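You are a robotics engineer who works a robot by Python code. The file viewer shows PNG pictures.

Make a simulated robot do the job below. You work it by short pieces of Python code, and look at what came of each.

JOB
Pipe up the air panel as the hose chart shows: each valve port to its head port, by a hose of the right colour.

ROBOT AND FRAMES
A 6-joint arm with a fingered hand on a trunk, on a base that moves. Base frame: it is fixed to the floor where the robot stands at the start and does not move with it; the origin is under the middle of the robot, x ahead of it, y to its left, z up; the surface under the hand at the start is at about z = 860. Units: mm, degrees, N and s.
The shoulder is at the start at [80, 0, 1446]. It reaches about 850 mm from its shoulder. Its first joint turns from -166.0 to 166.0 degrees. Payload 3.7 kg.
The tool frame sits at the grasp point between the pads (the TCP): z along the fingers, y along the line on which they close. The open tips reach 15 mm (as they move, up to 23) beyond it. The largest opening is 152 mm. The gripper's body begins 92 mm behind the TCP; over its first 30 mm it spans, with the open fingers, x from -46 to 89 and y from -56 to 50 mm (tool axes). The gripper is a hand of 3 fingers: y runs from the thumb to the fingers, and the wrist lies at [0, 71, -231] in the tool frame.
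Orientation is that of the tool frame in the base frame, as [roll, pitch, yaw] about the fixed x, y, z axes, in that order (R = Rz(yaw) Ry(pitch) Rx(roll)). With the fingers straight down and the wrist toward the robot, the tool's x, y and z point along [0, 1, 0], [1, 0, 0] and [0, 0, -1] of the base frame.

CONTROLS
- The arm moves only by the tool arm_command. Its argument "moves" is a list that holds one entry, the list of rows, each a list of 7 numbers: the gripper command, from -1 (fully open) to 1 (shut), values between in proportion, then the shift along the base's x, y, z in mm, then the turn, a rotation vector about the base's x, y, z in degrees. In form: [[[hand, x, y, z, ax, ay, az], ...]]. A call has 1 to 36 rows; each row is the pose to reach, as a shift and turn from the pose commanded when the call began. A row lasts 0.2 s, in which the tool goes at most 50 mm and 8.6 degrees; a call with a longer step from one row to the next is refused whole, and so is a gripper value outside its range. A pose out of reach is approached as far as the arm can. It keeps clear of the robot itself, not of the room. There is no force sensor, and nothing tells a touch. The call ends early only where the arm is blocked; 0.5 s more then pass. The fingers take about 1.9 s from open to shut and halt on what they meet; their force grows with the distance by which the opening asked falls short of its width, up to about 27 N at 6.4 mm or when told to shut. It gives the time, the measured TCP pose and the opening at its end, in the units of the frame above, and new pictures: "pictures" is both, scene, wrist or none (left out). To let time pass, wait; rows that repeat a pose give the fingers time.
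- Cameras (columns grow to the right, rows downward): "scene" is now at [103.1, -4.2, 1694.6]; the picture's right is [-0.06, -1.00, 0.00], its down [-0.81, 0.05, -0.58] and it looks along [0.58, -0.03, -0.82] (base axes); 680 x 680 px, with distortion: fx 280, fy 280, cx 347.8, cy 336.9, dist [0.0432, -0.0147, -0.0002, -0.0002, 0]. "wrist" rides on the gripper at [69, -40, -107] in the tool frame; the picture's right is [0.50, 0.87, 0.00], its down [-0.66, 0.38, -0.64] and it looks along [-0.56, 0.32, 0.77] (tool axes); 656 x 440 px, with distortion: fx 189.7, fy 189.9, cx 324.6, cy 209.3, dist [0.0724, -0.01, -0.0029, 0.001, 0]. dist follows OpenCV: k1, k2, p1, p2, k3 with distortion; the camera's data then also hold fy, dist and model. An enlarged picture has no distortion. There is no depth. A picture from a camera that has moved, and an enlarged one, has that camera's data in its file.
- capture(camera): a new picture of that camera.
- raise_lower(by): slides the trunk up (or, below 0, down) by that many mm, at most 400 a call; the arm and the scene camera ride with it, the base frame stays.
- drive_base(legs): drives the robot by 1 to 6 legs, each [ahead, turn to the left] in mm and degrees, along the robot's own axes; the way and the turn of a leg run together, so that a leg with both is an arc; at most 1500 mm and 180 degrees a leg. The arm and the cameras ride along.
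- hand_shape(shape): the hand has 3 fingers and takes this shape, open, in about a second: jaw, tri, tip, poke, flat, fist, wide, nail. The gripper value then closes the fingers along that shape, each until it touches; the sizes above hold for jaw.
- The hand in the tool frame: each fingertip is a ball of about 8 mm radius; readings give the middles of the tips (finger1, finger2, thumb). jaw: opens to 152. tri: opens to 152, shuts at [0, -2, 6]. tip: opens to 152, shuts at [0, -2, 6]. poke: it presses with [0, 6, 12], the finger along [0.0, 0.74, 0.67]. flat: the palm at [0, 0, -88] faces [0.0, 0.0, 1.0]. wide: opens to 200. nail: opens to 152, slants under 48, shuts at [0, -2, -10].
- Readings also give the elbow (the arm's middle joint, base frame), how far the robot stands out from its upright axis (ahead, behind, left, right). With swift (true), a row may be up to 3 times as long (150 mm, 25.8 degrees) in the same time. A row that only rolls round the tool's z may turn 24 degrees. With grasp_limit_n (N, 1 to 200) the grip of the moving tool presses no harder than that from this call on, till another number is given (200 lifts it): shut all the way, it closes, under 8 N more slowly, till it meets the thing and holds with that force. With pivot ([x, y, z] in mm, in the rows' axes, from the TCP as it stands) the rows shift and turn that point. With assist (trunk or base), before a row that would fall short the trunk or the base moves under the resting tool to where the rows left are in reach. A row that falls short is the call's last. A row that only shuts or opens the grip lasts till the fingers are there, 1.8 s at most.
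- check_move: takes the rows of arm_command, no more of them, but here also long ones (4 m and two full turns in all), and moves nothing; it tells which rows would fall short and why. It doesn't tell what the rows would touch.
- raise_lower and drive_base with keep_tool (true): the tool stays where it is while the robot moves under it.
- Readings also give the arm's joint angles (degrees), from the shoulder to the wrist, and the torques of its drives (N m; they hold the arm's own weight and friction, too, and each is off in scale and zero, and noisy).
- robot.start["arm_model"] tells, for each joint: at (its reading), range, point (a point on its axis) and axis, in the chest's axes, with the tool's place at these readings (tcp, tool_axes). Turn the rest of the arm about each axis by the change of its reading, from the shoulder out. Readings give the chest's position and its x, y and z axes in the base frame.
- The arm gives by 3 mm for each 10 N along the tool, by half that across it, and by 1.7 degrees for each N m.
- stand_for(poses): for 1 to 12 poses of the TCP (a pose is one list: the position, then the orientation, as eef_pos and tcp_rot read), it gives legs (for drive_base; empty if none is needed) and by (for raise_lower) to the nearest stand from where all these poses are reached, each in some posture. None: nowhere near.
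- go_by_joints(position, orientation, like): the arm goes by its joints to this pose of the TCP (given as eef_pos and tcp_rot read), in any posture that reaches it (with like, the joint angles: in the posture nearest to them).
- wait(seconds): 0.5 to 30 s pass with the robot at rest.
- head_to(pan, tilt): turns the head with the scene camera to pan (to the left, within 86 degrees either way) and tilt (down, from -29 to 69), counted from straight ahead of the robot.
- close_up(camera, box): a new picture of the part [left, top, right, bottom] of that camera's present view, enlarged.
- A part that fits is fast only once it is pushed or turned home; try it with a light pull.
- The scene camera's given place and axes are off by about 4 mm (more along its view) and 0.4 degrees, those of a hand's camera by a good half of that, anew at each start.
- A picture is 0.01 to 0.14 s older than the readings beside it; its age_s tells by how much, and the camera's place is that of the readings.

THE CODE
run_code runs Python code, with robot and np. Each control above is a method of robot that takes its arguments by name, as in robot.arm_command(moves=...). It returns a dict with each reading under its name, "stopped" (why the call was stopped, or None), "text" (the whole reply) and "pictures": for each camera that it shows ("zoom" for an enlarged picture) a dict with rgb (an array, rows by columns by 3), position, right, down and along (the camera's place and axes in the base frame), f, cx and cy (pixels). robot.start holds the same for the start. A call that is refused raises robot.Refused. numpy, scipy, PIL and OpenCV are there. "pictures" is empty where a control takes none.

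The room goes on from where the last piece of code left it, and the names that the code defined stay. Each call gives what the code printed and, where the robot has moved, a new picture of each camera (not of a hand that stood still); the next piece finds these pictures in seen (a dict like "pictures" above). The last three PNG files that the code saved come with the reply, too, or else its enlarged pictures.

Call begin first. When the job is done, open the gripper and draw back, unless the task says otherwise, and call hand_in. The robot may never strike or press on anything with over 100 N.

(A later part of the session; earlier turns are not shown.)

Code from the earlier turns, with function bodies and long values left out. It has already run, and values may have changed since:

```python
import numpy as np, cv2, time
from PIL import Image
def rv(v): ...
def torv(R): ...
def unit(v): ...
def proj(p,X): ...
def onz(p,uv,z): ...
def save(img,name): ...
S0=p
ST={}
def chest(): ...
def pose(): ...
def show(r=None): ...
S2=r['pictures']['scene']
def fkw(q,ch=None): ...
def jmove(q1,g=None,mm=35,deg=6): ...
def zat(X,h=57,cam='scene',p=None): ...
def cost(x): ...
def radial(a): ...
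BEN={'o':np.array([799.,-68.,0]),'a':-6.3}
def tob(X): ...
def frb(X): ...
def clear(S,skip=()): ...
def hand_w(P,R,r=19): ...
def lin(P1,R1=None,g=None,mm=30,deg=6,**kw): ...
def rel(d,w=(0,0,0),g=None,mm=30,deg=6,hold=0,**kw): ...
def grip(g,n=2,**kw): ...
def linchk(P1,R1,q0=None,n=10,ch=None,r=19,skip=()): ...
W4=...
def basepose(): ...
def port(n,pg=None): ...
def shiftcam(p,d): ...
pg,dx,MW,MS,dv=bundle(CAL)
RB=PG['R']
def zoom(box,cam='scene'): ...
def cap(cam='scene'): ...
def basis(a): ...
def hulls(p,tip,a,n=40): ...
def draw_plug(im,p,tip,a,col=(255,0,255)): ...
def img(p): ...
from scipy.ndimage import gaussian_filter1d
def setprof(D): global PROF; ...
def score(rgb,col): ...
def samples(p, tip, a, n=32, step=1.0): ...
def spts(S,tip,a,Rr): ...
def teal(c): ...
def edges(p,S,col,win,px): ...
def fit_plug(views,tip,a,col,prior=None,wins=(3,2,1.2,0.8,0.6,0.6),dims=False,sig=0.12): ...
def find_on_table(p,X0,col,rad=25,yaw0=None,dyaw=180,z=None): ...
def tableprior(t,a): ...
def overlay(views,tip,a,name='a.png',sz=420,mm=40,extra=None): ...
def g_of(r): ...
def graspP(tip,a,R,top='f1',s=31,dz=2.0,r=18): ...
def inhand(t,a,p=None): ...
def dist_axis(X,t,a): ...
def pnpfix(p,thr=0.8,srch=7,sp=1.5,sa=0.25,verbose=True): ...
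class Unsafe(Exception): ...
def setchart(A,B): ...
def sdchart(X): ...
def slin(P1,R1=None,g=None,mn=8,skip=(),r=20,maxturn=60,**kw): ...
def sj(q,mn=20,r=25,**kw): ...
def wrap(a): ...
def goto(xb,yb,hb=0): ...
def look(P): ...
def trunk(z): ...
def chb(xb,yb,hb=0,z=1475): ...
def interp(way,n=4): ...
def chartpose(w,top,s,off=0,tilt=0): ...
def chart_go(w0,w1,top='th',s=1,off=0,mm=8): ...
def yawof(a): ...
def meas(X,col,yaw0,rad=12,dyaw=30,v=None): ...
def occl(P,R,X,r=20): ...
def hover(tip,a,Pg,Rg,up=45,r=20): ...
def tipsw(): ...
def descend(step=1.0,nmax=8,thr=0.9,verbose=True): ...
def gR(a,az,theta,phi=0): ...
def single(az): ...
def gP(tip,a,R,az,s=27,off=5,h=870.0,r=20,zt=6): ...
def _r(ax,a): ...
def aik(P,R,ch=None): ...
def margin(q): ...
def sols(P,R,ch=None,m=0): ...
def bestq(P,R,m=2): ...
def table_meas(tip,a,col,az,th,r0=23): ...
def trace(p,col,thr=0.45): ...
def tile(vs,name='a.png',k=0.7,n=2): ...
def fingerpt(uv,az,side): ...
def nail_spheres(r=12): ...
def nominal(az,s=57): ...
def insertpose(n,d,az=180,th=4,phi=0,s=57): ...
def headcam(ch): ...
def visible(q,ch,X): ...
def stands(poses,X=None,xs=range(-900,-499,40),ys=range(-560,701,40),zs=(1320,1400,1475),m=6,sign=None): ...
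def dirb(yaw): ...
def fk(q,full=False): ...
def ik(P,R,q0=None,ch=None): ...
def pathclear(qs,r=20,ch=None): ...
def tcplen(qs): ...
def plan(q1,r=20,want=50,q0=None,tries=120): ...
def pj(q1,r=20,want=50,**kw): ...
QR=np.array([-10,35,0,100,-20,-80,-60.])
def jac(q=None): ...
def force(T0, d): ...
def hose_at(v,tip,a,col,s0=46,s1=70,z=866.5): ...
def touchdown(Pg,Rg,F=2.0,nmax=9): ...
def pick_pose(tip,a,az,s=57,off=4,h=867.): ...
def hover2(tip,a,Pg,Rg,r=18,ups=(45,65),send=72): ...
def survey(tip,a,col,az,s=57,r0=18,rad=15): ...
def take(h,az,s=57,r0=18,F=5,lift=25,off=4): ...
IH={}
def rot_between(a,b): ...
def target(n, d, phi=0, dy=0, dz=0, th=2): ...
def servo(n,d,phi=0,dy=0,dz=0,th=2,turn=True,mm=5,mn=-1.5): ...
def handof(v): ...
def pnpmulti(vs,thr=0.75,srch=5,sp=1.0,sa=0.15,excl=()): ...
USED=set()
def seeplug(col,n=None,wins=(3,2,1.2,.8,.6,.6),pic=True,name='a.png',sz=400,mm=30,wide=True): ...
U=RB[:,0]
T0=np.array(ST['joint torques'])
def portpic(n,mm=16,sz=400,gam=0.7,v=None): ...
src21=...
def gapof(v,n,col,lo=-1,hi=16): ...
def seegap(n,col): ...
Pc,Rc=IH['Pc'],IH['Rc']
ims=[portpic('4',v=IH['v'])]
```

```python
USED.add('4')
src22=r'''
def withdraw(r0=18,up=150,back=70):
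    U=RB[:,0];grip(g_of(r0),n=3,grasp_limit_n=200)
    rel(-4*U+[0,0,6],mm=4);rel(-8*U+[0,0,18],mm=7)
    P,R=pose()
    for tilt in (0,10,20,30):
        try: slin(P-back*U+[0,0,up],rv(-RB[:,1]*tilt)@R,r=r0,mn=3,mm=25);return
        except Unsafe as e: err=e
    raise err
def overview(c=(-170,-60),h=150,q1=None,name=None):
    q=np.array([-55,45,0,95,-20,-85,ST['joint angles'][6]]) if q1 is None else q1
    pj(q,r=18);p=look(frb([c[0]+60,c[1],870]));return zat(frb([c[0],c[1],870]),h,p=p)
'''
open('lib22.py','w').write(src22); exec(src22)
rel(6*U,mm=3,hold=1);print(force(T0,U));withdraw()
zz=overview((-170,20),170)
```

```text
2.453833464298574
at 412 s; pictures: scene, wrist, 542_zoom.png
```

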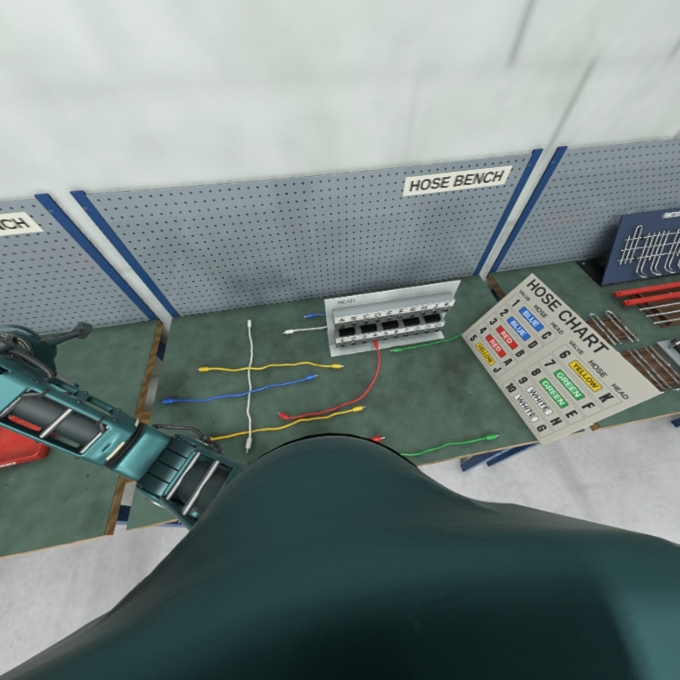

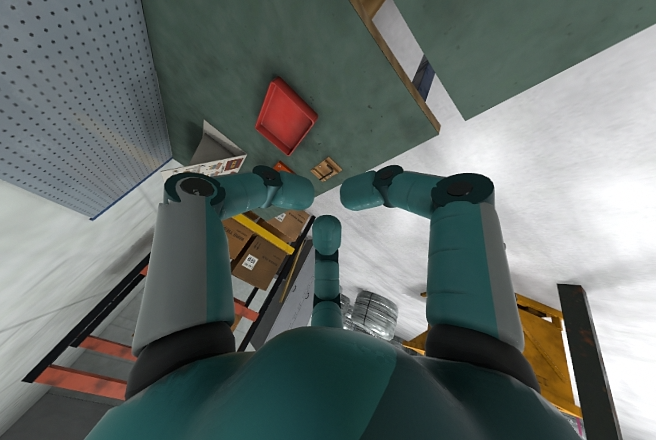

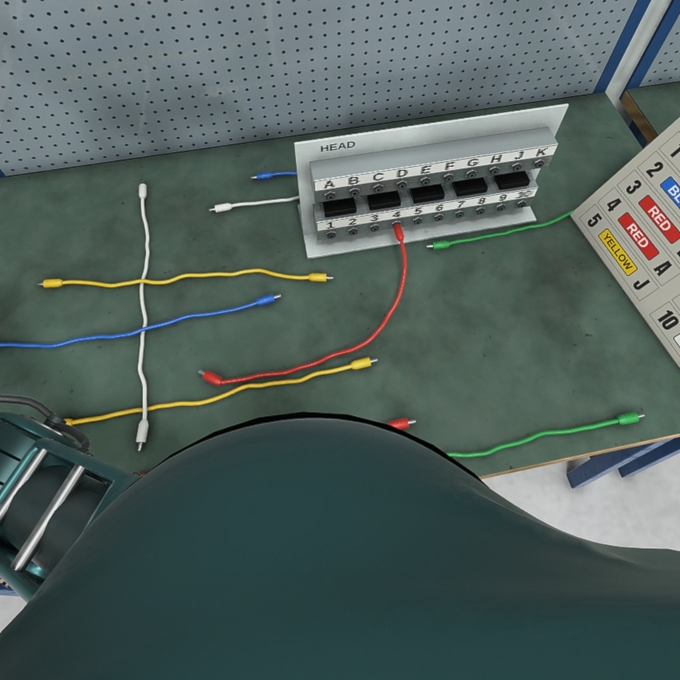

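```python
src23=r'''
def edges(p,S,col,win,px):
    deep=int(min(24,max(6,1.6/px*2)));k=int(np.ceil(win/px*2))+deep+2;t=np.arange(-k,k+1)*0.5
    uv=(S[:,None,12:14]+t[None,:,None]*S[:,None,10:12]).astype(np.float32)
    c=cv2.remap(p['rgb'].astype(np.float32),uv[...,0],uv[...,1],cv2.INTER_LINEAR)
    H,W=p['rgb'].shape[:2];inb=((uv[...,0]>0)&(uv[...,0]<W-1)&(uv[...,1]>0)&(uv[...,1]<H-1)).all(1)
    sg=1.6;lum=gaussian_filter1d(c.mean(2),4,1)+25
    gm=np.linalg.norm(gaussian_filter1d(c,sg,1,order=1),axis=2)/lum
    sc=score(c,col);gs=np.maximum(-gaussian_filter1d(sc,sg,1,order=1),0)
    sl=S[:,0]==1;thr=0.28 if col!='white' else 0.45
    ins=np.roll(sc,deep,1)>thr;outs=(np.roll(sc,-6,1)<thr) if col!='white' else np.ones_like(ins)
    g=np.where(sl[:,None],(0.6*gs+gm)*ins*outs,gm)*np.exp(-.5*(t*px/win)**2)[None]
    g[:,:deep]=0;g[:,-7:]=0
    i=g.argmax(1);ii=np.arange(len(S));gv=g[ii,i];a_,b_=g[ii,np.maximum(i-1,0)],g[ii,np.minimum(i+1,2*k)]
    off=t[i]+0.5*np.clip(0.5*(a_-b_)/np.minimum(a_-2*gv+b_,-1e-9),-1,1)
    ci=c[ii,np.maximum(i-6,0)];co=c[ii,np.minimum(i+6,2*k)]
    ok=inb&(gv>np.where(sl,0.025,0.022))&(i>deep)&(i<2*k-7)&~teal(ci)
    ok&=sl|((ci.max(1)-ci.min(1))<0.3*ci.max(1)+10)
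    return off,ok
def seeplug(col,n=None,wins=(2.5,1.6,1.1,.8,.6,.6),sz=360,mm=30):
    w=cap('wrist');P,R=handof(w);t,ax=P+R@IH['t'],R@IH['a']
    v=zat(t-14*ax,55,'wrist',w);names=None
    if n is not None:
        d,names=pnpmulti([v,zoom([230,170,450,317],'wrist'),zoom([10,120,250,281],'wrist')],excl=USED);v=shiftcam(v,d);IH['d']=d
    Pc,Rc=handof(v);t0,a0=Pc+Rc@IH['t'],Rc@IH['a']
    pr=lambda t,a:np.array([((Rc.T@(t-42*a-Pc))[2]-IH.get('zr',-8.0))/0.4])
    t,a,info=fit_plug([v],t0,a0,col,prior=pr,wins=wins)
    IH['t'],IH['a']=Rc.T@(t-Pc),Rc.T@a;IH['Pc'],IH['Rc']=Pc,Rc;IH['v']=v;IH['info']=info
    s='ih '+str(IH['t'].round(1))+str(IH['a'].round(3))+str(info[0][:2])
    if n is not None:
        e=RB.T@(t-port(n));ab=RB.T@a;IH['e']=e;IH['names']=names
        s+=f" e {e.round(1)} yaw {np.degrees(np.arctan2(ab[1],ab[0])):.1f} pitch {np.degrees(np.arcsin(ab[2])):.1f} ports {''.join(names)}"
    print(s)
    def ex(im,q):
        if n is not None:
            c=np.linspace(0,6.283,40);u=proj(q,port(n)+3.5*(np.outer(np.cos(c),RB[:,1])+np.outer(np.sin(c),RB[:,2])));cv2.polylines(im,[np.round(u*16).astype(np.int32)],True,(0,255,0),1,cv2.LINE_AA,4)
    overlay([v],t,a,'/tmp/o.bmp',sz=sz,mm=mm,extra=ex);IH['im']=np.array(Image.open('/tmp/o.bmp'))
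    if info[0][1]<25: save(IH['im'],'b.png');raise Unsafe('poor in-hand fit')
    return t,a
def seehand(n):
    d,names=pnpmulti([zoom([230,170,450,317],'wrist'),(v:=zoom([10,120,250,281],'wrist'))],excl=USED|{n});IH['Pc'],IH['Rc']=handof(shiftcam(v,d));IH['d']=d;IH['names']=names
def first_look(col,az=180,s=57,kink=0):
    IH.clear();IH['az']=az;t,ax=nominal(az,s);best=None;P,R=handof(cap('wrist'));v=zat(P+R@(t-20*ax),60,'wrist');P,R=handof(v)
    m=np.clip((score(v['rgb'],col)-(0.2 if col!='white' else .7))/.2,0,1);m[teal(v['rgb'].astype(float))]=0.3
    for k in kink+np.arange(-30,41,5):
        for pt in (-10,0,10,20):
            for ds in (-4,0,4):
                ak=radial(az+k)*np.cos(np.radians(pt))+[0,0,np.sin(np.radians(pt))];tk=t-(42-ds)*ax+[0,-2,1.5]+42*ak
                M=np.zeros(m.shape,np.uint8);cv2.fillConvexPoly(M,hulls(v,P+R@tk,R@ak,16)[1].astype(np.int32),1)
                sc=((m-.5)*M).sum()-0.02*abs(pt)*M.sum()/10
                if best is None or sc>best[0]: best=(sc,tk,ak)
    IH['t'],IH['a']=best[1:];seeplug(col,None,wins=(4,3,2,1.2,.8,.6))
def align(col,n,phi=0,th=2):
    ims=[];seeplug(col,n);ims.append(IH['im'])
    servo(n,20,phi,th=th,mm=8);seeplug(col,n);H=[(IH['t'],IH['a'])]
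    servo(n,11,phi,th=th);seeplug(col,n);H.append((IH['t'],IH['a']));ims.append(IH['im'])
    servo(n,7,turn=False);seeplug(col,n);H.append((IH['t'],IH['a']))
    IH['t']=np.median([h[0] for h in H],0);IH['a']=unit(np.median([h[1] for h in H],0))
    servo(n,3,turn=False);seehand(n);e=RB.T@(IH['Pc']+IH['Rc']@IH['t']-port(n));print('at',e.round(1),IH['names'])
    IH['T0']=np.array(ST['joint torques']);IH['R0']=IH['Rc'];return ims
def enter(col,n,depth=3.5,dy=0,dz=0):
    U=RB[:,0];ims=[]
    for d in (0.5,-depth):
        servo(n,d,turn=False,mm=1.5,dy=dy,dz=dz);g=seegap(n,col);e=RB.T@(IH['Pc']+IH['Rc']@IH['t']-port(n))
        print('enter',e.round(1),'gap',round(g,1),'expect',round(11.7-e[0],1),'F',round(force(IH['T0'],U),1));ims.append(portpic(n,v=IH['v'],sz=360))
    return ims
def pushhome(col,n,Fmax=19,pull=4):
    U=RB[:,0];T0=IH['T0'];log=[];hit=0;f=force(T0,U)
    for i in range(16):
        e=RB.T@(IH['Pc']+IH['Rc']@IH['t']-port(n));w=torv(rv(-RB[:,1]*min(2,max(0,-f)*.12))@IH['R0']@IH['Rc'].T)
        rear=RB.T@(IH['Pc']+IH['Rc']@(IH['t']-42*IH['a'])-port(n));cor=-0.6*(RB[:,1]*rear[1]+RB[:,2]*rear[2])
        rel((3.0 if IH['gap']>2 else 2.0)*U+np.clip(cor,-1.2,1.2)+np.array([0,0,.3]),np.clip(0.7*w,-1.2,1.2),hold=2);f=force(T0,U);g=seegap(n,col)
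        c=min(clear(hand_w(IH['Pc'],IH['Rc'],8)).values());log.append((round(f,1),round(g,1),round(float(c),1)))
        hit+=g<1.3
        if hit>=2 and f<-13 or f<-Fmax or c<-4: break
    print('push (F,gap,clear)',log);ims=[portpic(n,v=IH['v'],sz=360)];log=[]
    if IH['gap']>1.5: print('NOT HOME');return ims,False
    for i in range(9):
        rear=RB.T@(IH['Pc']+IH['Rc']@(IH['t']-42*IH['a'])-port(n));cor=-0.6*(RB[:,1]*rear[1]+RB[:,2]*rear[2]);w=torv(IH['R0']@IH['Rc'].T)
        rel(-3.5*U+np.clip(cor,-1.2,1.2)-np.array([0,0,.4]),np.clip(.6*w,-1,1),mm=2,hold=2);f=force(T0,U);g=seegap(n,col);log.append((round(f,1),round(g,1)))
        if f>pull or g>2.5: break
    print('pull (F,gap)',log);ims.append(portpic(n,v=IH['v'],sz=360))
    ok=g<1.5 and f>pull
    if ok: rel(0.7*f*U,mm=2,hold=1);USED.add(n)
    return ims,ok
def beststand(poses,m=5,k=3,**kw):
    x0,y0,_=basepose();kw.setdefault('zs',(1340,1410,1478));kw.setdefault('xs',range(-900,-479,30));kw.setdefault('ys',range(-520,761,40))
    o=stands(poses,m=m,**kw);o.sort(key=lambda s:-min(s[3],16)+np.hypot(s[0]-x0,s[1]-y0)/80);return o[:k]
def pickposes(tip,a,az=180,s=57):
    P,R=pick_pose(tip,a,az,s);return [(P,R),(P+[0,0,45],R)]
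def insposes(n,az=180,phi=0,yaw=8):
    out=[]
    for d in (45,-28):
        P,R=insertpose(n,d,az,3,phi);out.append((P,rv([0,0,yaw])@R))
    return out
'''
open('lib23.py','w').write(src23); exec(src23)
tip,a=frb([-293,-48,867]),dirb(-88)
for s_ in beststand(pickposes(tip,a)+insposes('3'),m=2): print(s_)
print()
for s_ in beststand(pickposes(tip,a)): print(s_)
print()
for s_ in beststand(insposes('3')): print(s_)
```

```text
(-480, 320, 1478, 4, 0, [[60, 11, 73, -36, -103, -64], [60, 10, 84, -37, -111, -70], [49, 23, 67, -22, -55, -139], [43, 35, 46, -29, -50, -127]])
(-480, 360, 1478, 3, 0, [[63, 18, 63, -36, -98, -64], [63, 16, 75, -37, -107, -71], [53, 30, 55, -22, -50, -141], [46, 49, 16, -36, -36, -119]])
(-510, 320, 1478, 2, 0, [[56, 14, 68, -34, -104, -60], [56, 13, 80, -36, -113, -66], [46, 27, 60, -25, -54, -135], [40, 44, 28, -35, -44, -118]])

(-480, 400, 1478, 13, 0, [[65, 27, 49, -36, -93, -63], [65, 23, 64, -37, -102, -71]])
(-540, 400, 1478, 12, 0, [[58, 36, 30, -34, -89, -53], [58, 30, 53, -35, -103, -62]])
(-510, 400, 1478, 12, 0, [[62, 30, 42, -35, -92, -59], [62, 26, 59, -36, -103, -66]])

(-630, 80, 1340, 18, 0, [[11, 27, 90, -37, -97, -119], [9, 40, 66, -37, -90, -112]])
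(-630, 80, 1410, 28, 0, [[11, 24, 79, -37, -86, -111], [9, 40, 52, -38, -78, -103]])
(-600, 80, 1410, 27, 0, [[12, 19, 88, -36, -88, -114], [10, 33, 65, -37, -82, -107]])
at 412 s; pictures: none, as the robot has not moved
```

```python
s2=shiftcam(S2,MS)
LEGS=[tob(onz(s2,uv,0))[0][:2] for uv in ((156,655),(108,658),(513,626),(553,621))];print(LEGS)
print('shelf front?',[tob(onz(shiftcam(W4,MW),(406,105),z))[0] for z in (200,300)])
src24=r'''
def baseok(x,y): return x<=-470 and min(np.hypot(x-l[0],y-l[1]) for l in LEGS)>270+25+45
def beststand(poses,m=5,k=3,cap_=14,**kw):
    x0,y0,_=basepose();kw.setdefault('zs',(1340,1410,1478));kw.setdefault('xs',range(-900,-469,25));kw.setdefault('ys',range(-520,761,40))
    o=[s for s in stands(poses,m=m,**kw) if baseok(s[0],s[1])];o.sort(key=lambda s:-min(s[3],cap_)+np.hypot(s[0]-x0,s[1]-y0)/80);return o[:k]
def pickposes(tip,a,az=180,s=57,up=24):
    P,R=pick_pose(tip,a,az,s);return [(P,R),(P+[0,0,up],R)]
def survey(tip,a,col,az,s=57,r0=18,rad=15):
    Pg,Rg=pick_pose(tip,a,az,s);print('grasp q',bestq(Pg,Rg,1).round())
    Ph=None;c,Rc=chest();lat=unit(np.cross([0,0,1],Pg-c-Rc@[80,0,0]))
    for tilt in (0,8,16,24):
        Rh=rv(-lat*tilt)@Rg
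        try: Ph=hover2(tip,a,Pg,Rh,r0);break
        except Unsafe: pass
    if Ph is None: raise Unsafe('no hover')
    if np.linalg.norm(pose()[0]-Ph)>100 or np.linalg.norm(torv(pose()[1]@Rh.T))>25: pj(bestq(Ph,Rh),r=r0,g=g_of(r0))
    slin(Ph,Rh,g=g_of(r0),r=r0,hold=1)
    v=zat(tip-34*a,70,'wrist');t,a2,v=meas(tip-24*a,col,yawof(a),rad=rad,v=v)
    h=hose_at(v,t,a2,col)
    if h is None: print('hose not traced');h=(np.r_[(t-42*a2)[:2],866.5],unit([a2[0],a2[1],0]))
    print('kink',round(wrap(yawof(a2)-yawof(h[1])),1))
    def ex(im,q):
        for ss in (4,15,26): u=proj(q,h[0]-ss*h[1]);cv2.circle(im,(int(u[0]),int(u[1])),2,(0,255,255),-1)
    overlay([v],t,a2,'b.png',sz=320,mm=60,extra=ex)
    return t,a2,h
def take(h,az,s=57,r0=18,F=5,lift=22,off=4):
    Pg,Rg=pick_pose(h[0]+42*h[1],h[1],az,s,off=off)
    slin(Pg+[0,0,22],Rg,g=g_of(r0),mm=15,r=r0,mn=1,skip=('table',));touchdown(Pg,Rg)
    r=grip(1,n=2,grasp_limit_n=F);print('shut',r['fingertips'],r['grip_width'])
    rel([0,0,10],mm=3.4)
    if lift>10: rel([0,0,lift-10],mm=8,hold=1)
    print('lifted',ST['fingertips'],ST['grip_width'])
    if not 2.5<ST['grip_width']<10: raise Unsafe('grip width')
    grip(1,n=2,grasp_limit_n=9)
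'''
open('lib24.py','w').write(src24); exec(src24)
for s_ in beststand(pickposes(tip,a)+insposes('3'),m=2): print(s_)
print()
for s_ in beststand(pickposes(tip,a),m=3): print(s_)
```

```text
[array([-351.84,  586.85]), array([-351.79,  741.4 ]), array([-350.42, -628.66]), array([-345.68, -777.54])]
shelf front? [array([ -74.55, -364.92,  200.  ]), array([-144.96, -253.85,  300.  ])]
(-500, 280, 1478, 3, 0, [[53, 7, 78, -34, -108, -59], [53, 6, 85, -35, -112, -63], [44, 20, 72, -25, -59, -134], [37, 32, 51, -31, -55, -123]])
(-500, -320, 1478, 4, 0, [[-59, 17, 64, 34, -103, 58], [-59, 16, 71, 35, -108, 62], [-47, 25, 64, -34, -111, -56], [-41, 38, 39, -35, -98, -55]])
(-500, -280, 1478, 3, 0, [[-56, 10, 74, 33, -108, 57], [-56, 10, 80, 34, -112, 60], [-43, 19, 73, -36, -111, -62], [-37, 31, 53, -36, -101, -62]])

(-675, 280, 1478, 8, 0, [[36, 39, 25, -23, -97, -34], [36, 33, 42, -24, -107, -38]])
(-625, 320, 1478, 8, 0, [[44, 33, 37, -28, -99, -43], [44, 29, 49, -29, -107, -47]])
(-600, 320, 1478, 6, 0, [[46, 27, 48, -29, -102, -47], [46, 25, 57, -30, -109, -51]])
at 412 s; pictures: none, as the robot has not moved
```

```python
tip,a,sc=find_on_table(pnpfix(S0 if False else zz,sp=3,sa=.4,verbose=False),frb([-293,-25,867]),'red',rad=30,yaw0=-95,dyaw=20);print(tob(tip),yawof(a)-BEN['a'],sc)
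if sc<0.6: tip,a=frb([-293,-48,867]),dirb(-88)
pj(QR);goto(-530,285,0)
print(aik(*pickposes(tip,a)[0])[:1],aik(*pickposes(tip,a)[1])[:1],aik(*insposes('3')[1])[:1])
tip,a,h=survey(tip,a,'red',180,rad=20)
take(h,180);first_look('red');save(IH['im'],'a.png')
```

```text
[[-312.52  -70.59  867.  ]] -96.04085979182807 0.77
base [-529.55  286.61    0.36]
[array([  55.14,   15.51,    0.  ,   66.57,  -30.61, -108.33,  -51.72])] [array([  55.14,   14.47,    0.  ,   73.46,  -31.76, -113.32,  -54.95])] [array([  36.37,   41.92,    0.  ,   31.78,  -35.84,  -47.83, -114.56])]
grasp q [  55.   16.    0.   67.  -31. -108.  -52.]
plug [484.28 -99.11 867.53] b [-308.37  -69.63  867.53] yaw -96.5 [(33, 78, 111)] 0.89
kink -1.6
touch [(867.5, 0.1), (867.2, 1.7), (867.6, 4.3)]
shut [[11.5, 6.1, -9.1], [-10.8, 5.8, -8.8], [-0.4, -11.4, -8.8]] 5.0
lifted [[9.5, 6.2, -9.3], [-9.7, 5.4, -9.1], [0.5, -13.2, -9.3]] 6.0
ih [-57.9  -8.6  -5.8][-1.   -0.07  0.05](19, 62)
at 439 s; pictures: scene, wrist, b.png, a.png
```

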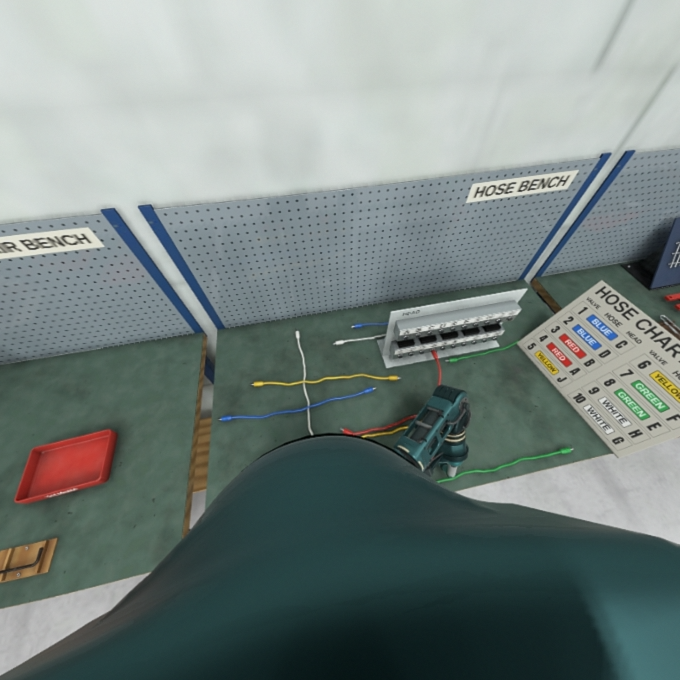

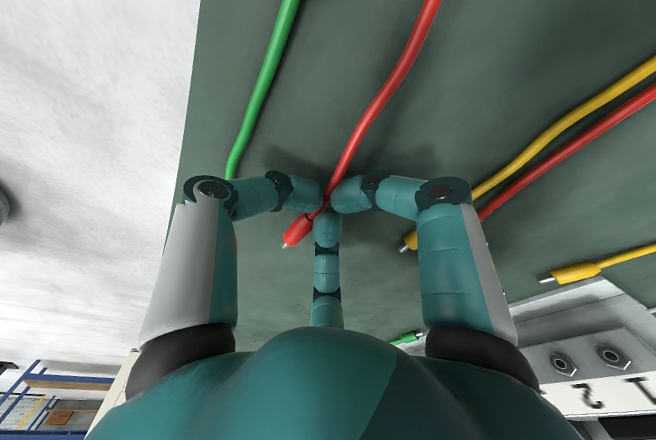

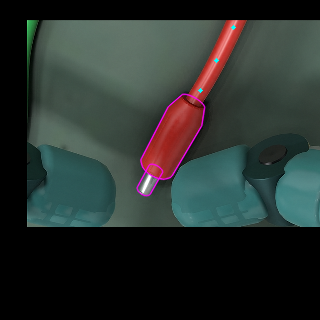

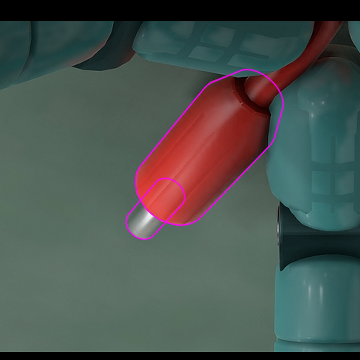

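```python
def plugpose(tb,yaw,pitch=0,phi=0):
    want=RB@rv([0,0,yaw])@rv([0,-pitch,0])[:,0];R0=gR(want,IH['az'],0,phi);R=rot_between(R0@IH['a'],want)@R0
    return frb(tb)-R@IH['t'],R
def carry(ws,mm=14,deg=4,mn=5):
    q=None
    for P,R in ws:
        q,e,c,dj=linchk(P,R,q,r=12,n=14)
        if e>1 or c[0]<mn or dj>25: raise Unsafe(f'carry {q} {e} {c} {dj}')
    for P,R in ws:
        lin(P,R,mm=mm,deg=deg)
        if not 2<ST['grip_width']<10: raise Unsafe('lost grip')
    rel([0,0,0],hold=2)
carry([plugpose([-200,-80,950],-40),target('3',45,dz=10)]);show()
ims=align('red','3');ims+=enter('red','3');tile(ims,k=.9,n=4)
```

```text
t 445.9 pos [687.7, -125.6, 921.8] rot [-179.4, 4.8, 176.6] w 5.3 q [41.9, 23.9, 0.0, 67.8, -28.2, -61.1, -126.4] stop None
ih [-59.2 -10.7  -8.4][-0.99 -0.11 -0.01](27, 69) e [-47.2  -1.4  13.5] yaw -3.0 pitch 5.2 ports 2367
ih [-58.8 -10.8  -8.5][-0.99 -0.11  0.  ](27, 67) e [-20.7   0.6   0.5] yaw 0.4 pitch 1.3 ports 236
ih [-58.8 -10.7  -8.5][-0.99 -0.11 -0.  ](28, 67) e [-10.8  -0.7  -1.3] yaw -0.1 pitch 2.3 ports 136
ih [-58.6 -10.8  -8.7][-0.99 -0.11 -0.01](27, 68) e [-7.3 -0.3 -0.3] yaw -0.3 pitch 2.4 ports 16
at [-2.9  0.2  0.3] ['1', '6']
enter [-0.7 -0.4 -0.5] gap 13.8 expect 12.4 F -0.6
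enter [2.8 0.3 0.4] gap 10.8 expect 8.9 F -0.6
at 452 s; pictures: scene, wrist, a.png
```

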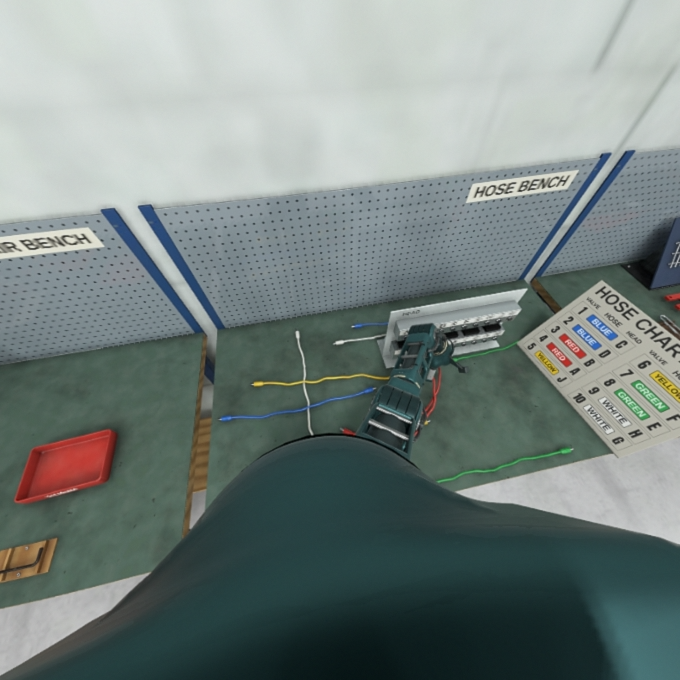

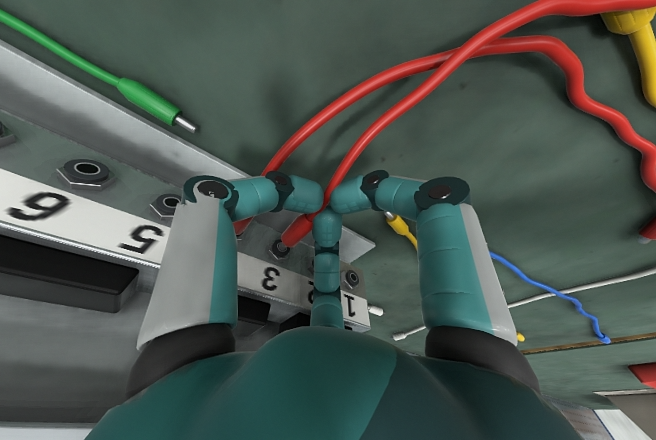

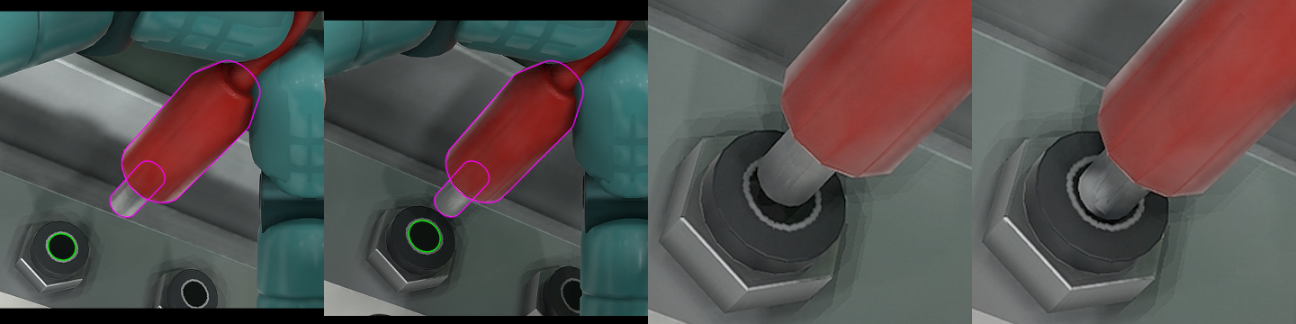

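```python
ims=[]
for i in range(2):
    rel(2.2*U,hold=2);g=seegap('3','red');e=RB.T@(IH['Pc']+IH['Rc']@IH['t']-port('3'));print(e.round(1),round(g,1),round(force(IH['T0'],U),1));ims.append(portpic('3',v=IH['v'],sz=360))
if g<8.2:
    im2,ok=pushhome('red','3');ims+=im2;print(ok)
tile(ims,k=.9,n=4)
```

```text
[4.2 0.6 0.1] 10.0 -2.6
[5.7 0.5 0.5] 8.6 -4.3
at 454 s; pictures: scene, wrist, a.png
```

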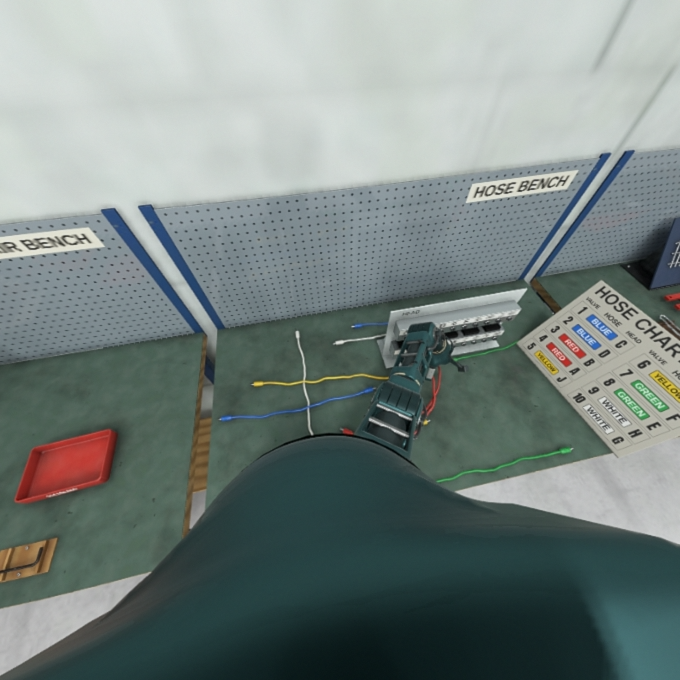

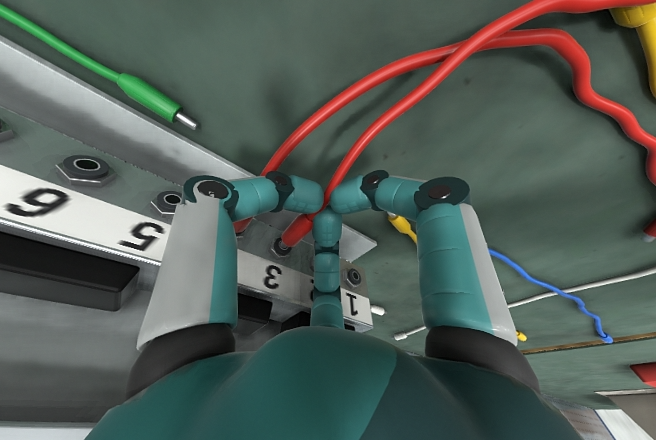

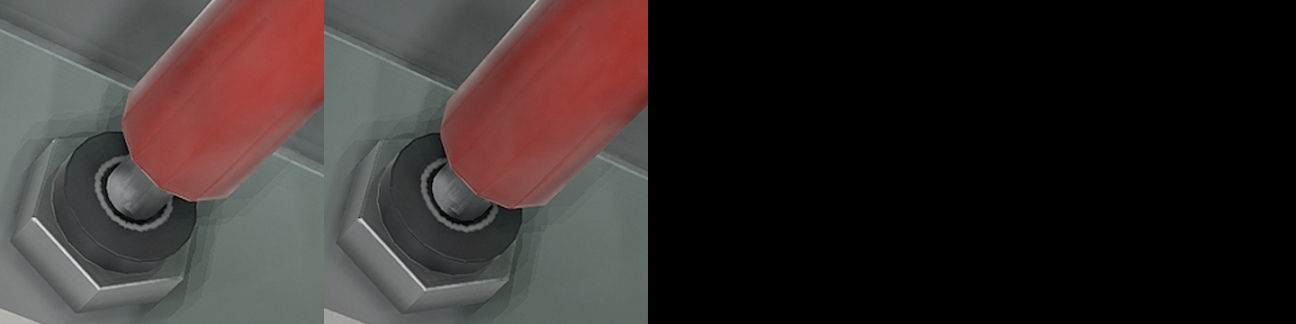

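```python
ims,ok=pushhome('red','3');print(ok);tile(ims,k=.9,n=2)
if ok:
    withdraw();zz=overview((-170,100),200,q1=np.array([60,45,0,95,-20,-85,-100.]))
    save(zz['rgb'],'b.png')
```

```text
push (F,gap,clear) [(-5.4, 5.8, 9.8), (-7.3, 4.7, 8.2), (-10.5, 3.8, 6.9), (-12.9, 3.2, 5.8), (-13.9, -0.3, 3.5), (-16.2, -0.5, 3.4)]
pull (F,gap) [(-10.3, -0.9), (-6.3, -0.5), (-3.1, -0.5), (2.2, -0.3), (6.9, -0.2)]
True
at 475 s; pictures: scene, wrist, a.png, b.png
```

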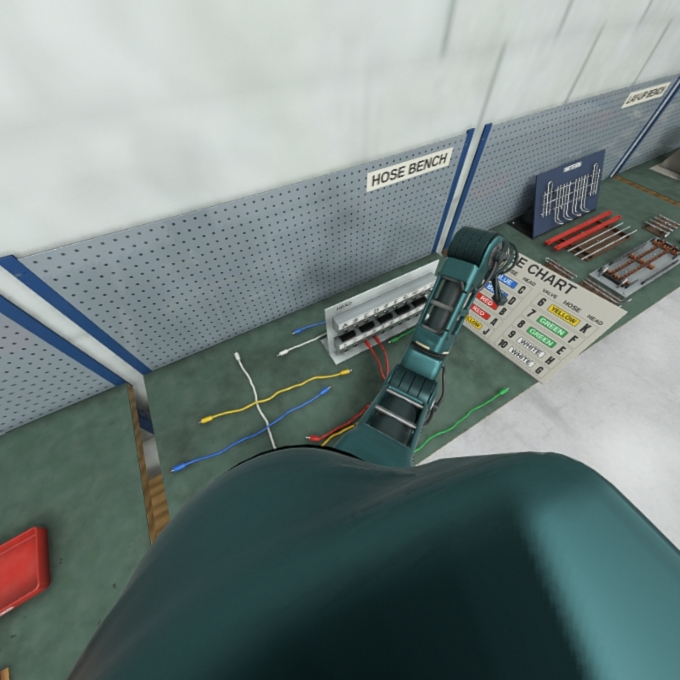

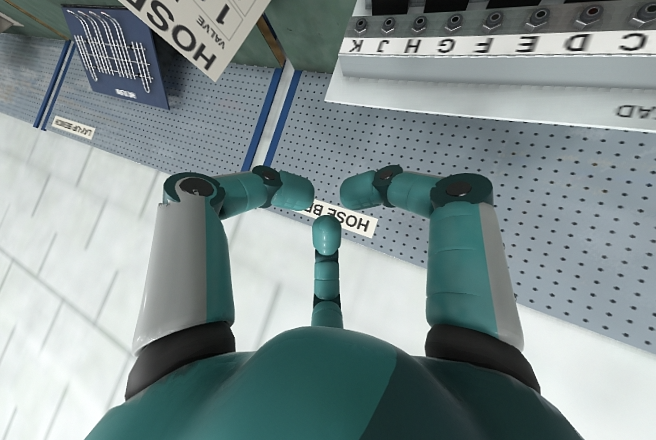

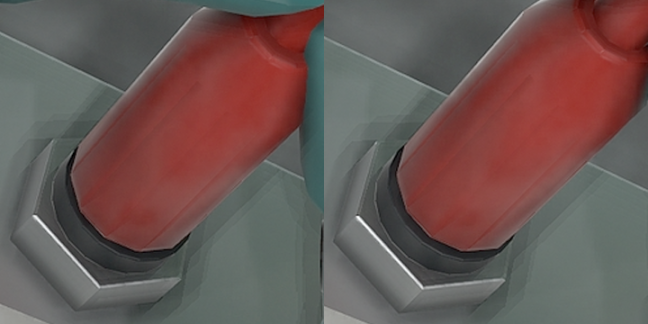

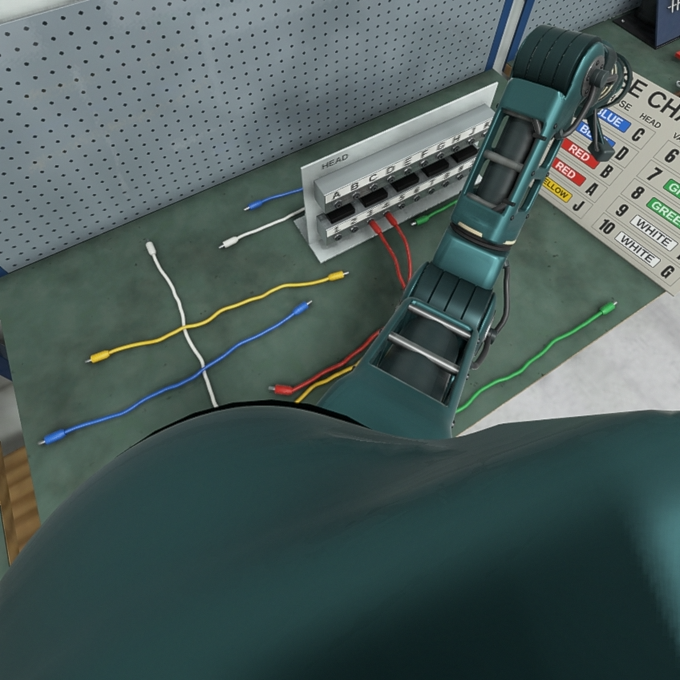

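```python
def locate(p,uv,col,yawb,rad=20,dyaw=35):
    t,a,sc=find_on_table(p,onz(p,uv,867),col,rad=rad,yaw0=yawb+BEN['a'],dyaw=dyaw);print(col,'b',tob(t)[0].round(),'yaw',round(wrap(yawof(a)-BEN['a'])),sc);return t,a
tip,a=locate(zz,(301,307),'blue',-80);tb2,ab2=locate(zz,(255,205),'blue',90);tw2,aw2=locate(zz,(231,241),'white',90);ty,ay=locate(zz,(337,276),'yellow',-105)
for s_ in beststand(pickposes(tip,a)+insposes('2'),m=3): print(s_)
print()
for s_ in beststand(pickposes(tip,a),m=3): print(s_)
for az in (180,240,120,60,0,300):
    print(az,clear(hand_w(*pick_pose(tb2,ab2,az),18)),beststand(pickposes(tb2,ab2,az),m=3,k=1,xs=range(-600,-469,25),zs=(1200,1270,1340)))
```

```text
blue b [-65. 100. 867.] yaw -83 0.76
blue b [201. 126. 867.] yaw 87 0.59
white b [140. 208. 867.] yaw 91 0.88
yellow b [-50.   6. 867.] yaw -100 0.59

180 {'table': np.float64(-1.0000000000001137), 'peg': np.float64(13.246253767939976), 'plate': np.float64(25.103631044964345), 'hblock': np.float64(44.44085169811429), 'vblock': np.float64(100.32648358286983), 'foot': np.float64(49.81280154468251), 'coil': np.float64(94.54942037738414), 'hports': np.float64(91.30467231160668), 'vports': np.float64(141.15218582936274), 'chart': np.float64(491.74438587580386)} [(-500, 280, 1200, 11, 0, [[21, 62, 39, 13, -63, 160], [21, 63, 43, 12, -67, 161]])]
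240 {'table': np.float64(-1.0000000000001137), 'peg': np.float64(-29.598902533219928), 'plate': np.float64(59.05372028741186), 'hblock': np.float64(68.95762522371646), 'vblock': np.float64(93.4324647394985), 'foot': np.float64(44.00226798206774), 'coil': np.float64(106.23283357348919), 'hports': np.float64(113.80149577691901), 'vports': np.float64(136.01152131619284), 'chart': np.float64(494.0546766034645)} [(-475, 160, 1200, 21, 0, [[15, 61, 42, 38, -89, 112], [15, 62, 45, 38, -92, 114]])]
120 {'table': np.float64(-1.0000000000001137), 'peg': np.float64(29.276908226521215), 'plate': np.float64(76.07523904542612), 'hblock': np.float64(92.28802674735311), 'vblock': np.float64(84.71929814781818), 'foot': np.float64(44.002267982067714), 'coil': np.float64(84.07523904542612), 'hports': np.float64(133.57314389579244), 'vports': np.float64(128.6334804606236), 'chart': np.float64(469.51716418491094)} [(-475, 240, 1200, 23, 0, [[11, 60, 44, -31, -79, -129], [11, 61, 47, -31, -82, -131]])]
60 {'table': np.float64(-1.0000000000001137), 'peg': np.float64(-1.403426981509142), 'plate': np.float64(38.58030729554459), 'hblock': np.float64(67.37596659656431), 'vblock': np.float64(57.43917687249993), 'foot': np.float64(49.81280154468251), 'coil': np.float64(63.990045271030496), 'hports': np.float64(108.7266684725717), 'vports': np.float64(102.79955643669729), 'chart': np.float64(491.7443858758039)} []
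0 {'table': np.float64(-1.0000000000001137), 'peg': np.float64(-41.62578874105367), 'plate': np.float64(78.19294133644169), 'hblock': np.float64(114.96655534206641), 'vblock': np.float64(93.4324647394985), 'foot': np.float64(44.002267982067714), 'coil': np.float64(110.54612031757675), 'hports': np.float64(158.63410048077552), 'vports': np.float64(136.01152131619284), 'chart': np.float64(514.6143435621623)} []
300 {'table': np.float64(-1.0000000000001137), 'peg': np.float64(5.032619023050103), 'plate': np.float64(92.0600989799971), 'hblock': np.float64(107.5897532657475), 'vblock': np.float64(100.32648358286993), 'foot': np.float64(49.81280154468251), 'coil': np.float64(108.41475596517509), 'hports': np.float64(151.30045214350235), 'vports': np.float64(141.15218582936285), 'chart': np.float64(491.7443858758039)} []
at 475 s; pictures: none, as the robot has not moved
```

```python
src25=r'''
def baseok(x,y): return x<=-450 and min(np.hypot(x-l[0],y-l[1]) for l in LEGS)>270+25+40
LEAN={'phi':0,'th':0}
def pick_pose(tip,a,az,s=57,off=4,h=867.):
    a=unit([a[0],a[1],0]);R=gR(a,az,LEAN['th'],LEAN['phi']);P=gP(tip,a,R,az,s=s,r=12,h=h,zt=-10,off=off);return P,R
'''
open('lib25.py','w').write(src25); exec(src25)
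for phi in (0,3):
    LEAN['phi']=phi
    print(phi,beststand(pickposes(tip,a,up=12),m=1,xs=range(-620,-449,10),ys=range(-300,400,20),zs=(1478,),k=2))
    print('  both',beststand(pickposes(tip,a,up=12)+insposes('2'),m=1,xs=range(-620,-449,10),ys=range(-300,400,20),zs=(1478,),k=2))
```

```text
0 [(-530, 260, 1478, 7, 0, [[12, 40, 23, -12, -101, -17], [12, 36, 34, -13, -108, -19]]), (-520, 280, 1478, 6, 0, [[14, 37, 30, -14, -104, -20], [14, 34, 38, -14, -109, -22]])]
  both [(-530, 260, 1478, 7, 0, [[12, 40, 23, -12, -101, -17], [12, 36, 34, -13, -108, -19], [35, 17, 76, -30, -65, -125], [29, 30, 54, -34, -60, -115]]), (-520, 280, 1478, 6, 0, [[14, 37, 30, -14, -104, -20], [14, 34, 38, -14, -109, -22], [38, 18, 75, -28, -63, -128], [32, 31, 53, -33, -59, -118]])]
3 [(-530, 300, 1478, 9, 0, [[17, 38, 29, -14, -101, -22], [17, 35, 37, -15, -106, -24]]), (-540, 280, 1478, 8, 0, [[14, 40, 23, -13, -98, -19], [14, 36, 34, -13, -105, -21]])]
  both [(-530, 300, 1478, 9, 0, [[17, 38, 29, -14, -101, -22], [17, 35, 37, -15, -106, -24], [39, 22, 69, -28, -60, -128], [34, 36, 43, -34, -54, -116]]), (-540, 280, 1478, 8, 0, [[14, 40, 23, -13, -98, -19], [14, 36, 34, -13, -105, -21], [36, 21, 70, -29, -62, -126], [31, 35, 45, -35, -56, -114]])]
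at 475 s; pictures: none, as the robot has not moved
```

```python
LEAN['phi']=2
print([aik(*x)[:1] for x in pickposes(tip,a,up=22)],ST['chest position'])
tip,a,h=survey(tip,a,'blue',180,rad=20)
print([aik(*x)[:1] for x in pickposes(h[0]+42*h[1],h[1],up=22)],clear(hand_w(*pick_pose(h[0]+42*h[1],h[1],180),18)))
take(h,180);first_look('blue');save(IH['im'],'a.png')
```

```text
[[array([  15.79,   38.89,    0.  ,   26.04,  -13.84, -100.46,  -20.59])], [array([  15.79,   33.95,    0.  ,   41.24,  -14.53, -110.41,  -23.2 ])]] [305.4, 282.7, 1476.6]
grasp q [  16.   39.    0.   26.  -14. -100.  -21.]
Traceback (most recent call last):
  File "code85", line 4, in <module>
    tip,a,h=survey(tip,a,'blue',180,rad=20)
            ~~~~~~^^^^^^^^^^^^^^^^^^^^^^^^^
Unsafe: no path
at 475 s; pictures: none, as the robot has not moved
```

```python
src26=r'''
def pj(q1,r=20,want=50,**kw):
    q1=np.array(q1,float);q0=np.array(ST['joint angles'],float);path=None
    def lifted(q,k):
        c,Rc=chest();P,R,_=fkw(q);lat=unit(np.cross([0,0,1],P-c-Rc@[80,0,0]));fw=np.cross(lat,[0,0,1])
        for tilt in (0,10,20,30,45):
            s=sols(P+[0,0,k]-0.3*k*fw,rv(-lat*tilt)@R,m=2)
            if s and np.abs(s[0]-q).max()<90: return s[0]
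        return q
    try: path=plan(q1,r,want,tries=40)
    except Unsafe:
        for k in (80,150,220):
            a,b=lifted(q0,k if fkw(q0)[0][2]<1150 else 0),lifted(q1,k if fkw(q1)[0][2]<1150 else 0)
            try: path=plan(a,r,30,q0,40)+plan(b,r,want,a,60)+plan(q1,r,30,b,40);break
            except Unsafe: pass
    if path is None: raise Unsafe('no path')
    for q in path: out=jmove(q,**kw)
    return out
'''
open('lib26.py','w').write(src26); exec(src26)
tip,a,h=survey(tip,a,'blue',180,rad=20)
print([aik(*x)[:1] for x in pickposes(h[0]+42*h[1],h[1],up=22)],min(clear(hand_w(*pick_pose(h[0]+42*h[1],h[1],180),18),skip=('table',)).values()))
take(h,180);first_look('blue');save(IH['im'],'a.png')
```

```text
grasp q [  16.   39.    0.   26.  -14. -100.  -21.]
plug [747.21  39.56 867.  ] b [-64.18  99.88 867.  ] yaw -89.6 [(26, 76, 110)] 0.89
kink 0.2
[[array([  15.85,   37.91,    0.  ,   28.33,  -13.99, -101.69,  -21.06])], [array([  15.85,   33.49,    0.  ,   42.35,  -14.69, -111.  ,  -23.54])]] 73.38167898210277
touch [(869.6, -0.7), (869.3, 0.0), (868.6, 1.0), (869.1, 5.9)]
shut [[11.1, 5.7, -9.4], [-9.9, 6.3, -9.5], [-0.1, -14.4, -8.7]] 7.7
lifted [[8.8, 4.4, -11.5], [-7.7, 3.8, -9.1], [0.2, -14.0, -10.1]] 6.5
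ih [-58.9 -13.6 -11.2][-0.99 -0.13 -0.07](26, 67)
at 492 s; pictures: scene, wrist, b.png, a.png
```

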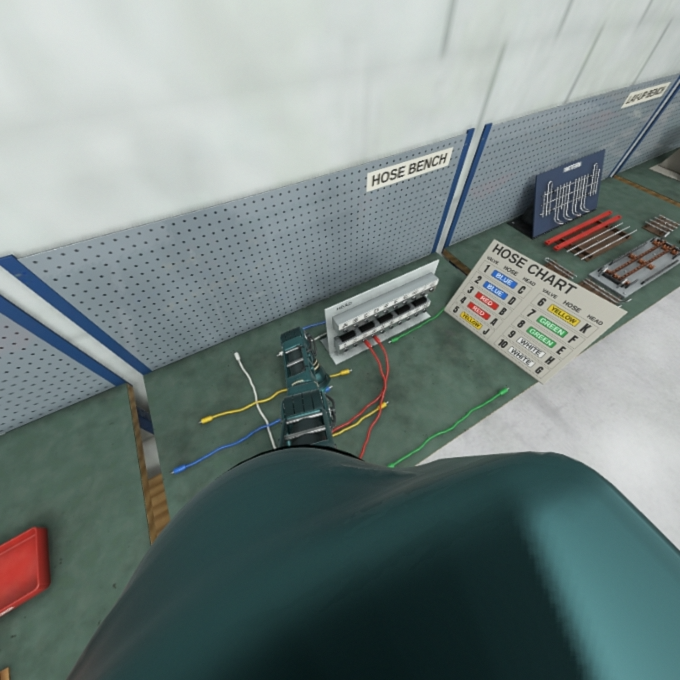

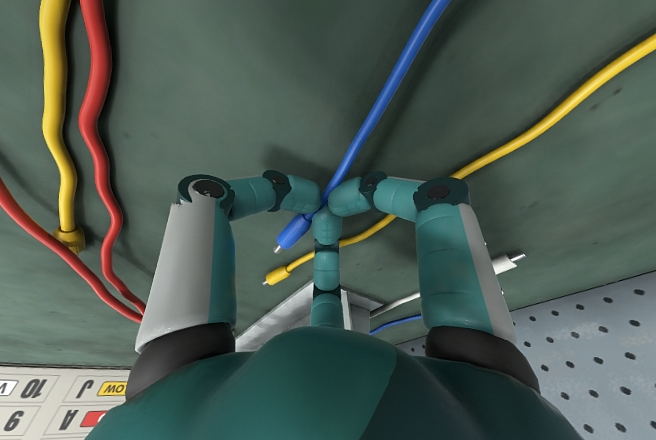

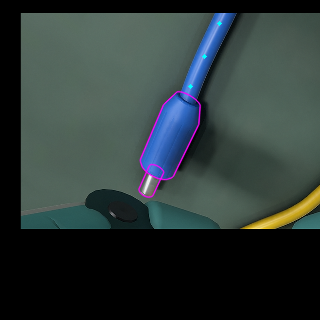

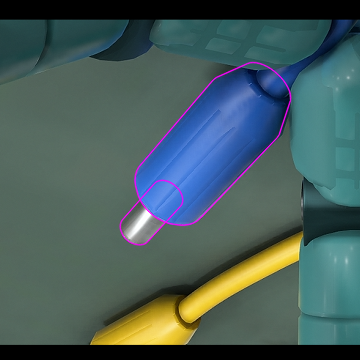

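```python
src27=r'''
def th_auto(): return float(np.clip(2.5-np.degrees(np.arcsin(IH['a'][2])),0,6))
def insert(col,n,phi=0,dz=-0.4):
    U=RB[:,0];ims=align(col,n,phi,th=th_auto())[1:];ims+=enter(col,n,depth=4,dz=dz)[1:];g0=IH['gap'];good=False
    for i in range(3):
        rel(2.2*U,hold=2);g=seegap(n,col);e=RB.T@(IH['Pc']+IH['Rc']@IH['t']-port(n));f=force(IH['T0'],U);print('in',e.round(1),round(g,1),round(f,1))
        if g<8.8 and abs(11.7-e[0]-g)<3.5 and np.ptp(gapof(IH['v'],n,col)[1:-1])<2.0: good=True;break
        if f<-6 or abs(11.7-e[0]-g)>4: break
    ims.append(portpic(n,v=IH['v'],sz=360));ok=False
    if good:
        im2,ok=pushhome(col,n);ims+=im2[-1:]
    tile(ims,k=.8,n=4);print('OK' if ok else 'CHECK');return ok
'''
open('lib27.py','w').write(src27); exec(src27)
carry([plugpose([-105,50,900],-65),plugpose([-110,-20,950],-30),target('2',45,dz=10,th=th_auto())]);show()
ok=insert('blue','2')
if ok: withdraw()
```

```text
t 499.5 pos [690.1, -87.0, 919.7] rot [-179.6, 1.8, -179.6] w 6.4 q [37.6, 20.1, 0.0, 73.6, -29.2, -65.1, -128.3] stop None
ih [-58.  -15.3 -12. ][-0.98 -0.17 -0.08](30, 66) e [-49.   -2.4  11.9] yaw -2.5 pitch 6.2 ports 125
ih [-57.4 -15.6 -12.2][-0.98 -0.17 -0.08](30, 69) e [-21.   -0.2  -0.8] yaw -0.3 pitch 5.6 ports 125
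ih [-57.7 -15.5 -12.1][-0.98 -0.17 -0.08](29, 71) e [-11.2  -0.2   0.4] yaw 0.2 pitch 6.4 ports 125
ih [-57.6 -15.6 -12.2][-0.98 -0.17 -0.08](29, 69) e [-6.5 -0.1  0. ] yaw -0.0 pitch 6.5 ports 15
at [-3.1  0.9 -0.1] ['5']
enter [-0.  -1.1 -0.9] gap 14.6 expect 11.7 F -0.7
enter [ 4.  -0.8 -0.9] gap 11.4 expect 7.7 F -2.0
in [ 4.  -0.5 -0.5] 10.9 -3.0
in [ 4.6  0.1 -1.1] 11.2 -5.3
CHECK
at 508 s; pictures: scene, wrist, a.png
```

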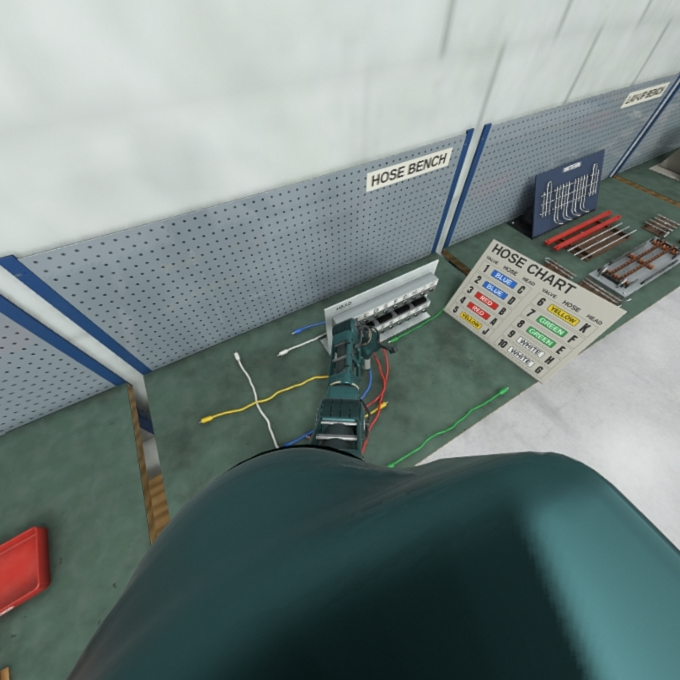

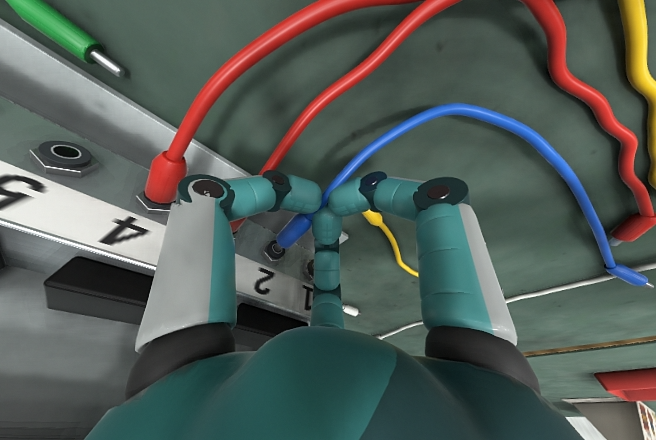

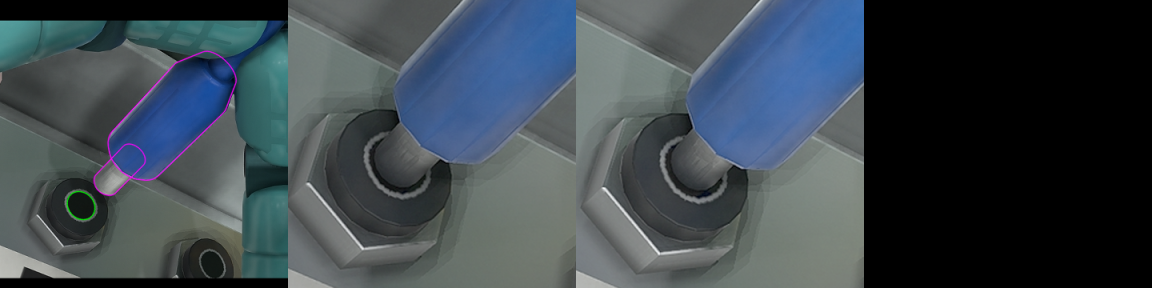

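```python
ims=[]
for d in (-2*U+[0,0,2],np.array([0,0,2.]),2*U,2*U):
    rel(d,hold=2);g=seegap('2','blue');rear=RB.T@(IH['Pc']+IH['Rc']@(IH['t']-42*IH['a'])-port('2'));print(rear.round(1),round(g,1),round(force(IH['T0'],U),1));ims.append(portpic('2',v=IH['v'],sz=360))
tile(ims,k=.8,n=4)
```

```text
[-36.8   0.1  -3.4] 9.5 -3.6
[-36.5  -1.2  -1.1] 8.2 -3.1
[-35.1  -1.2  -0.6] 7.3 -3.9
[-32.3  -1.7  -1.9] 5.3 -4.1
at 512 s; pictures: scene, wrist, a.png
```

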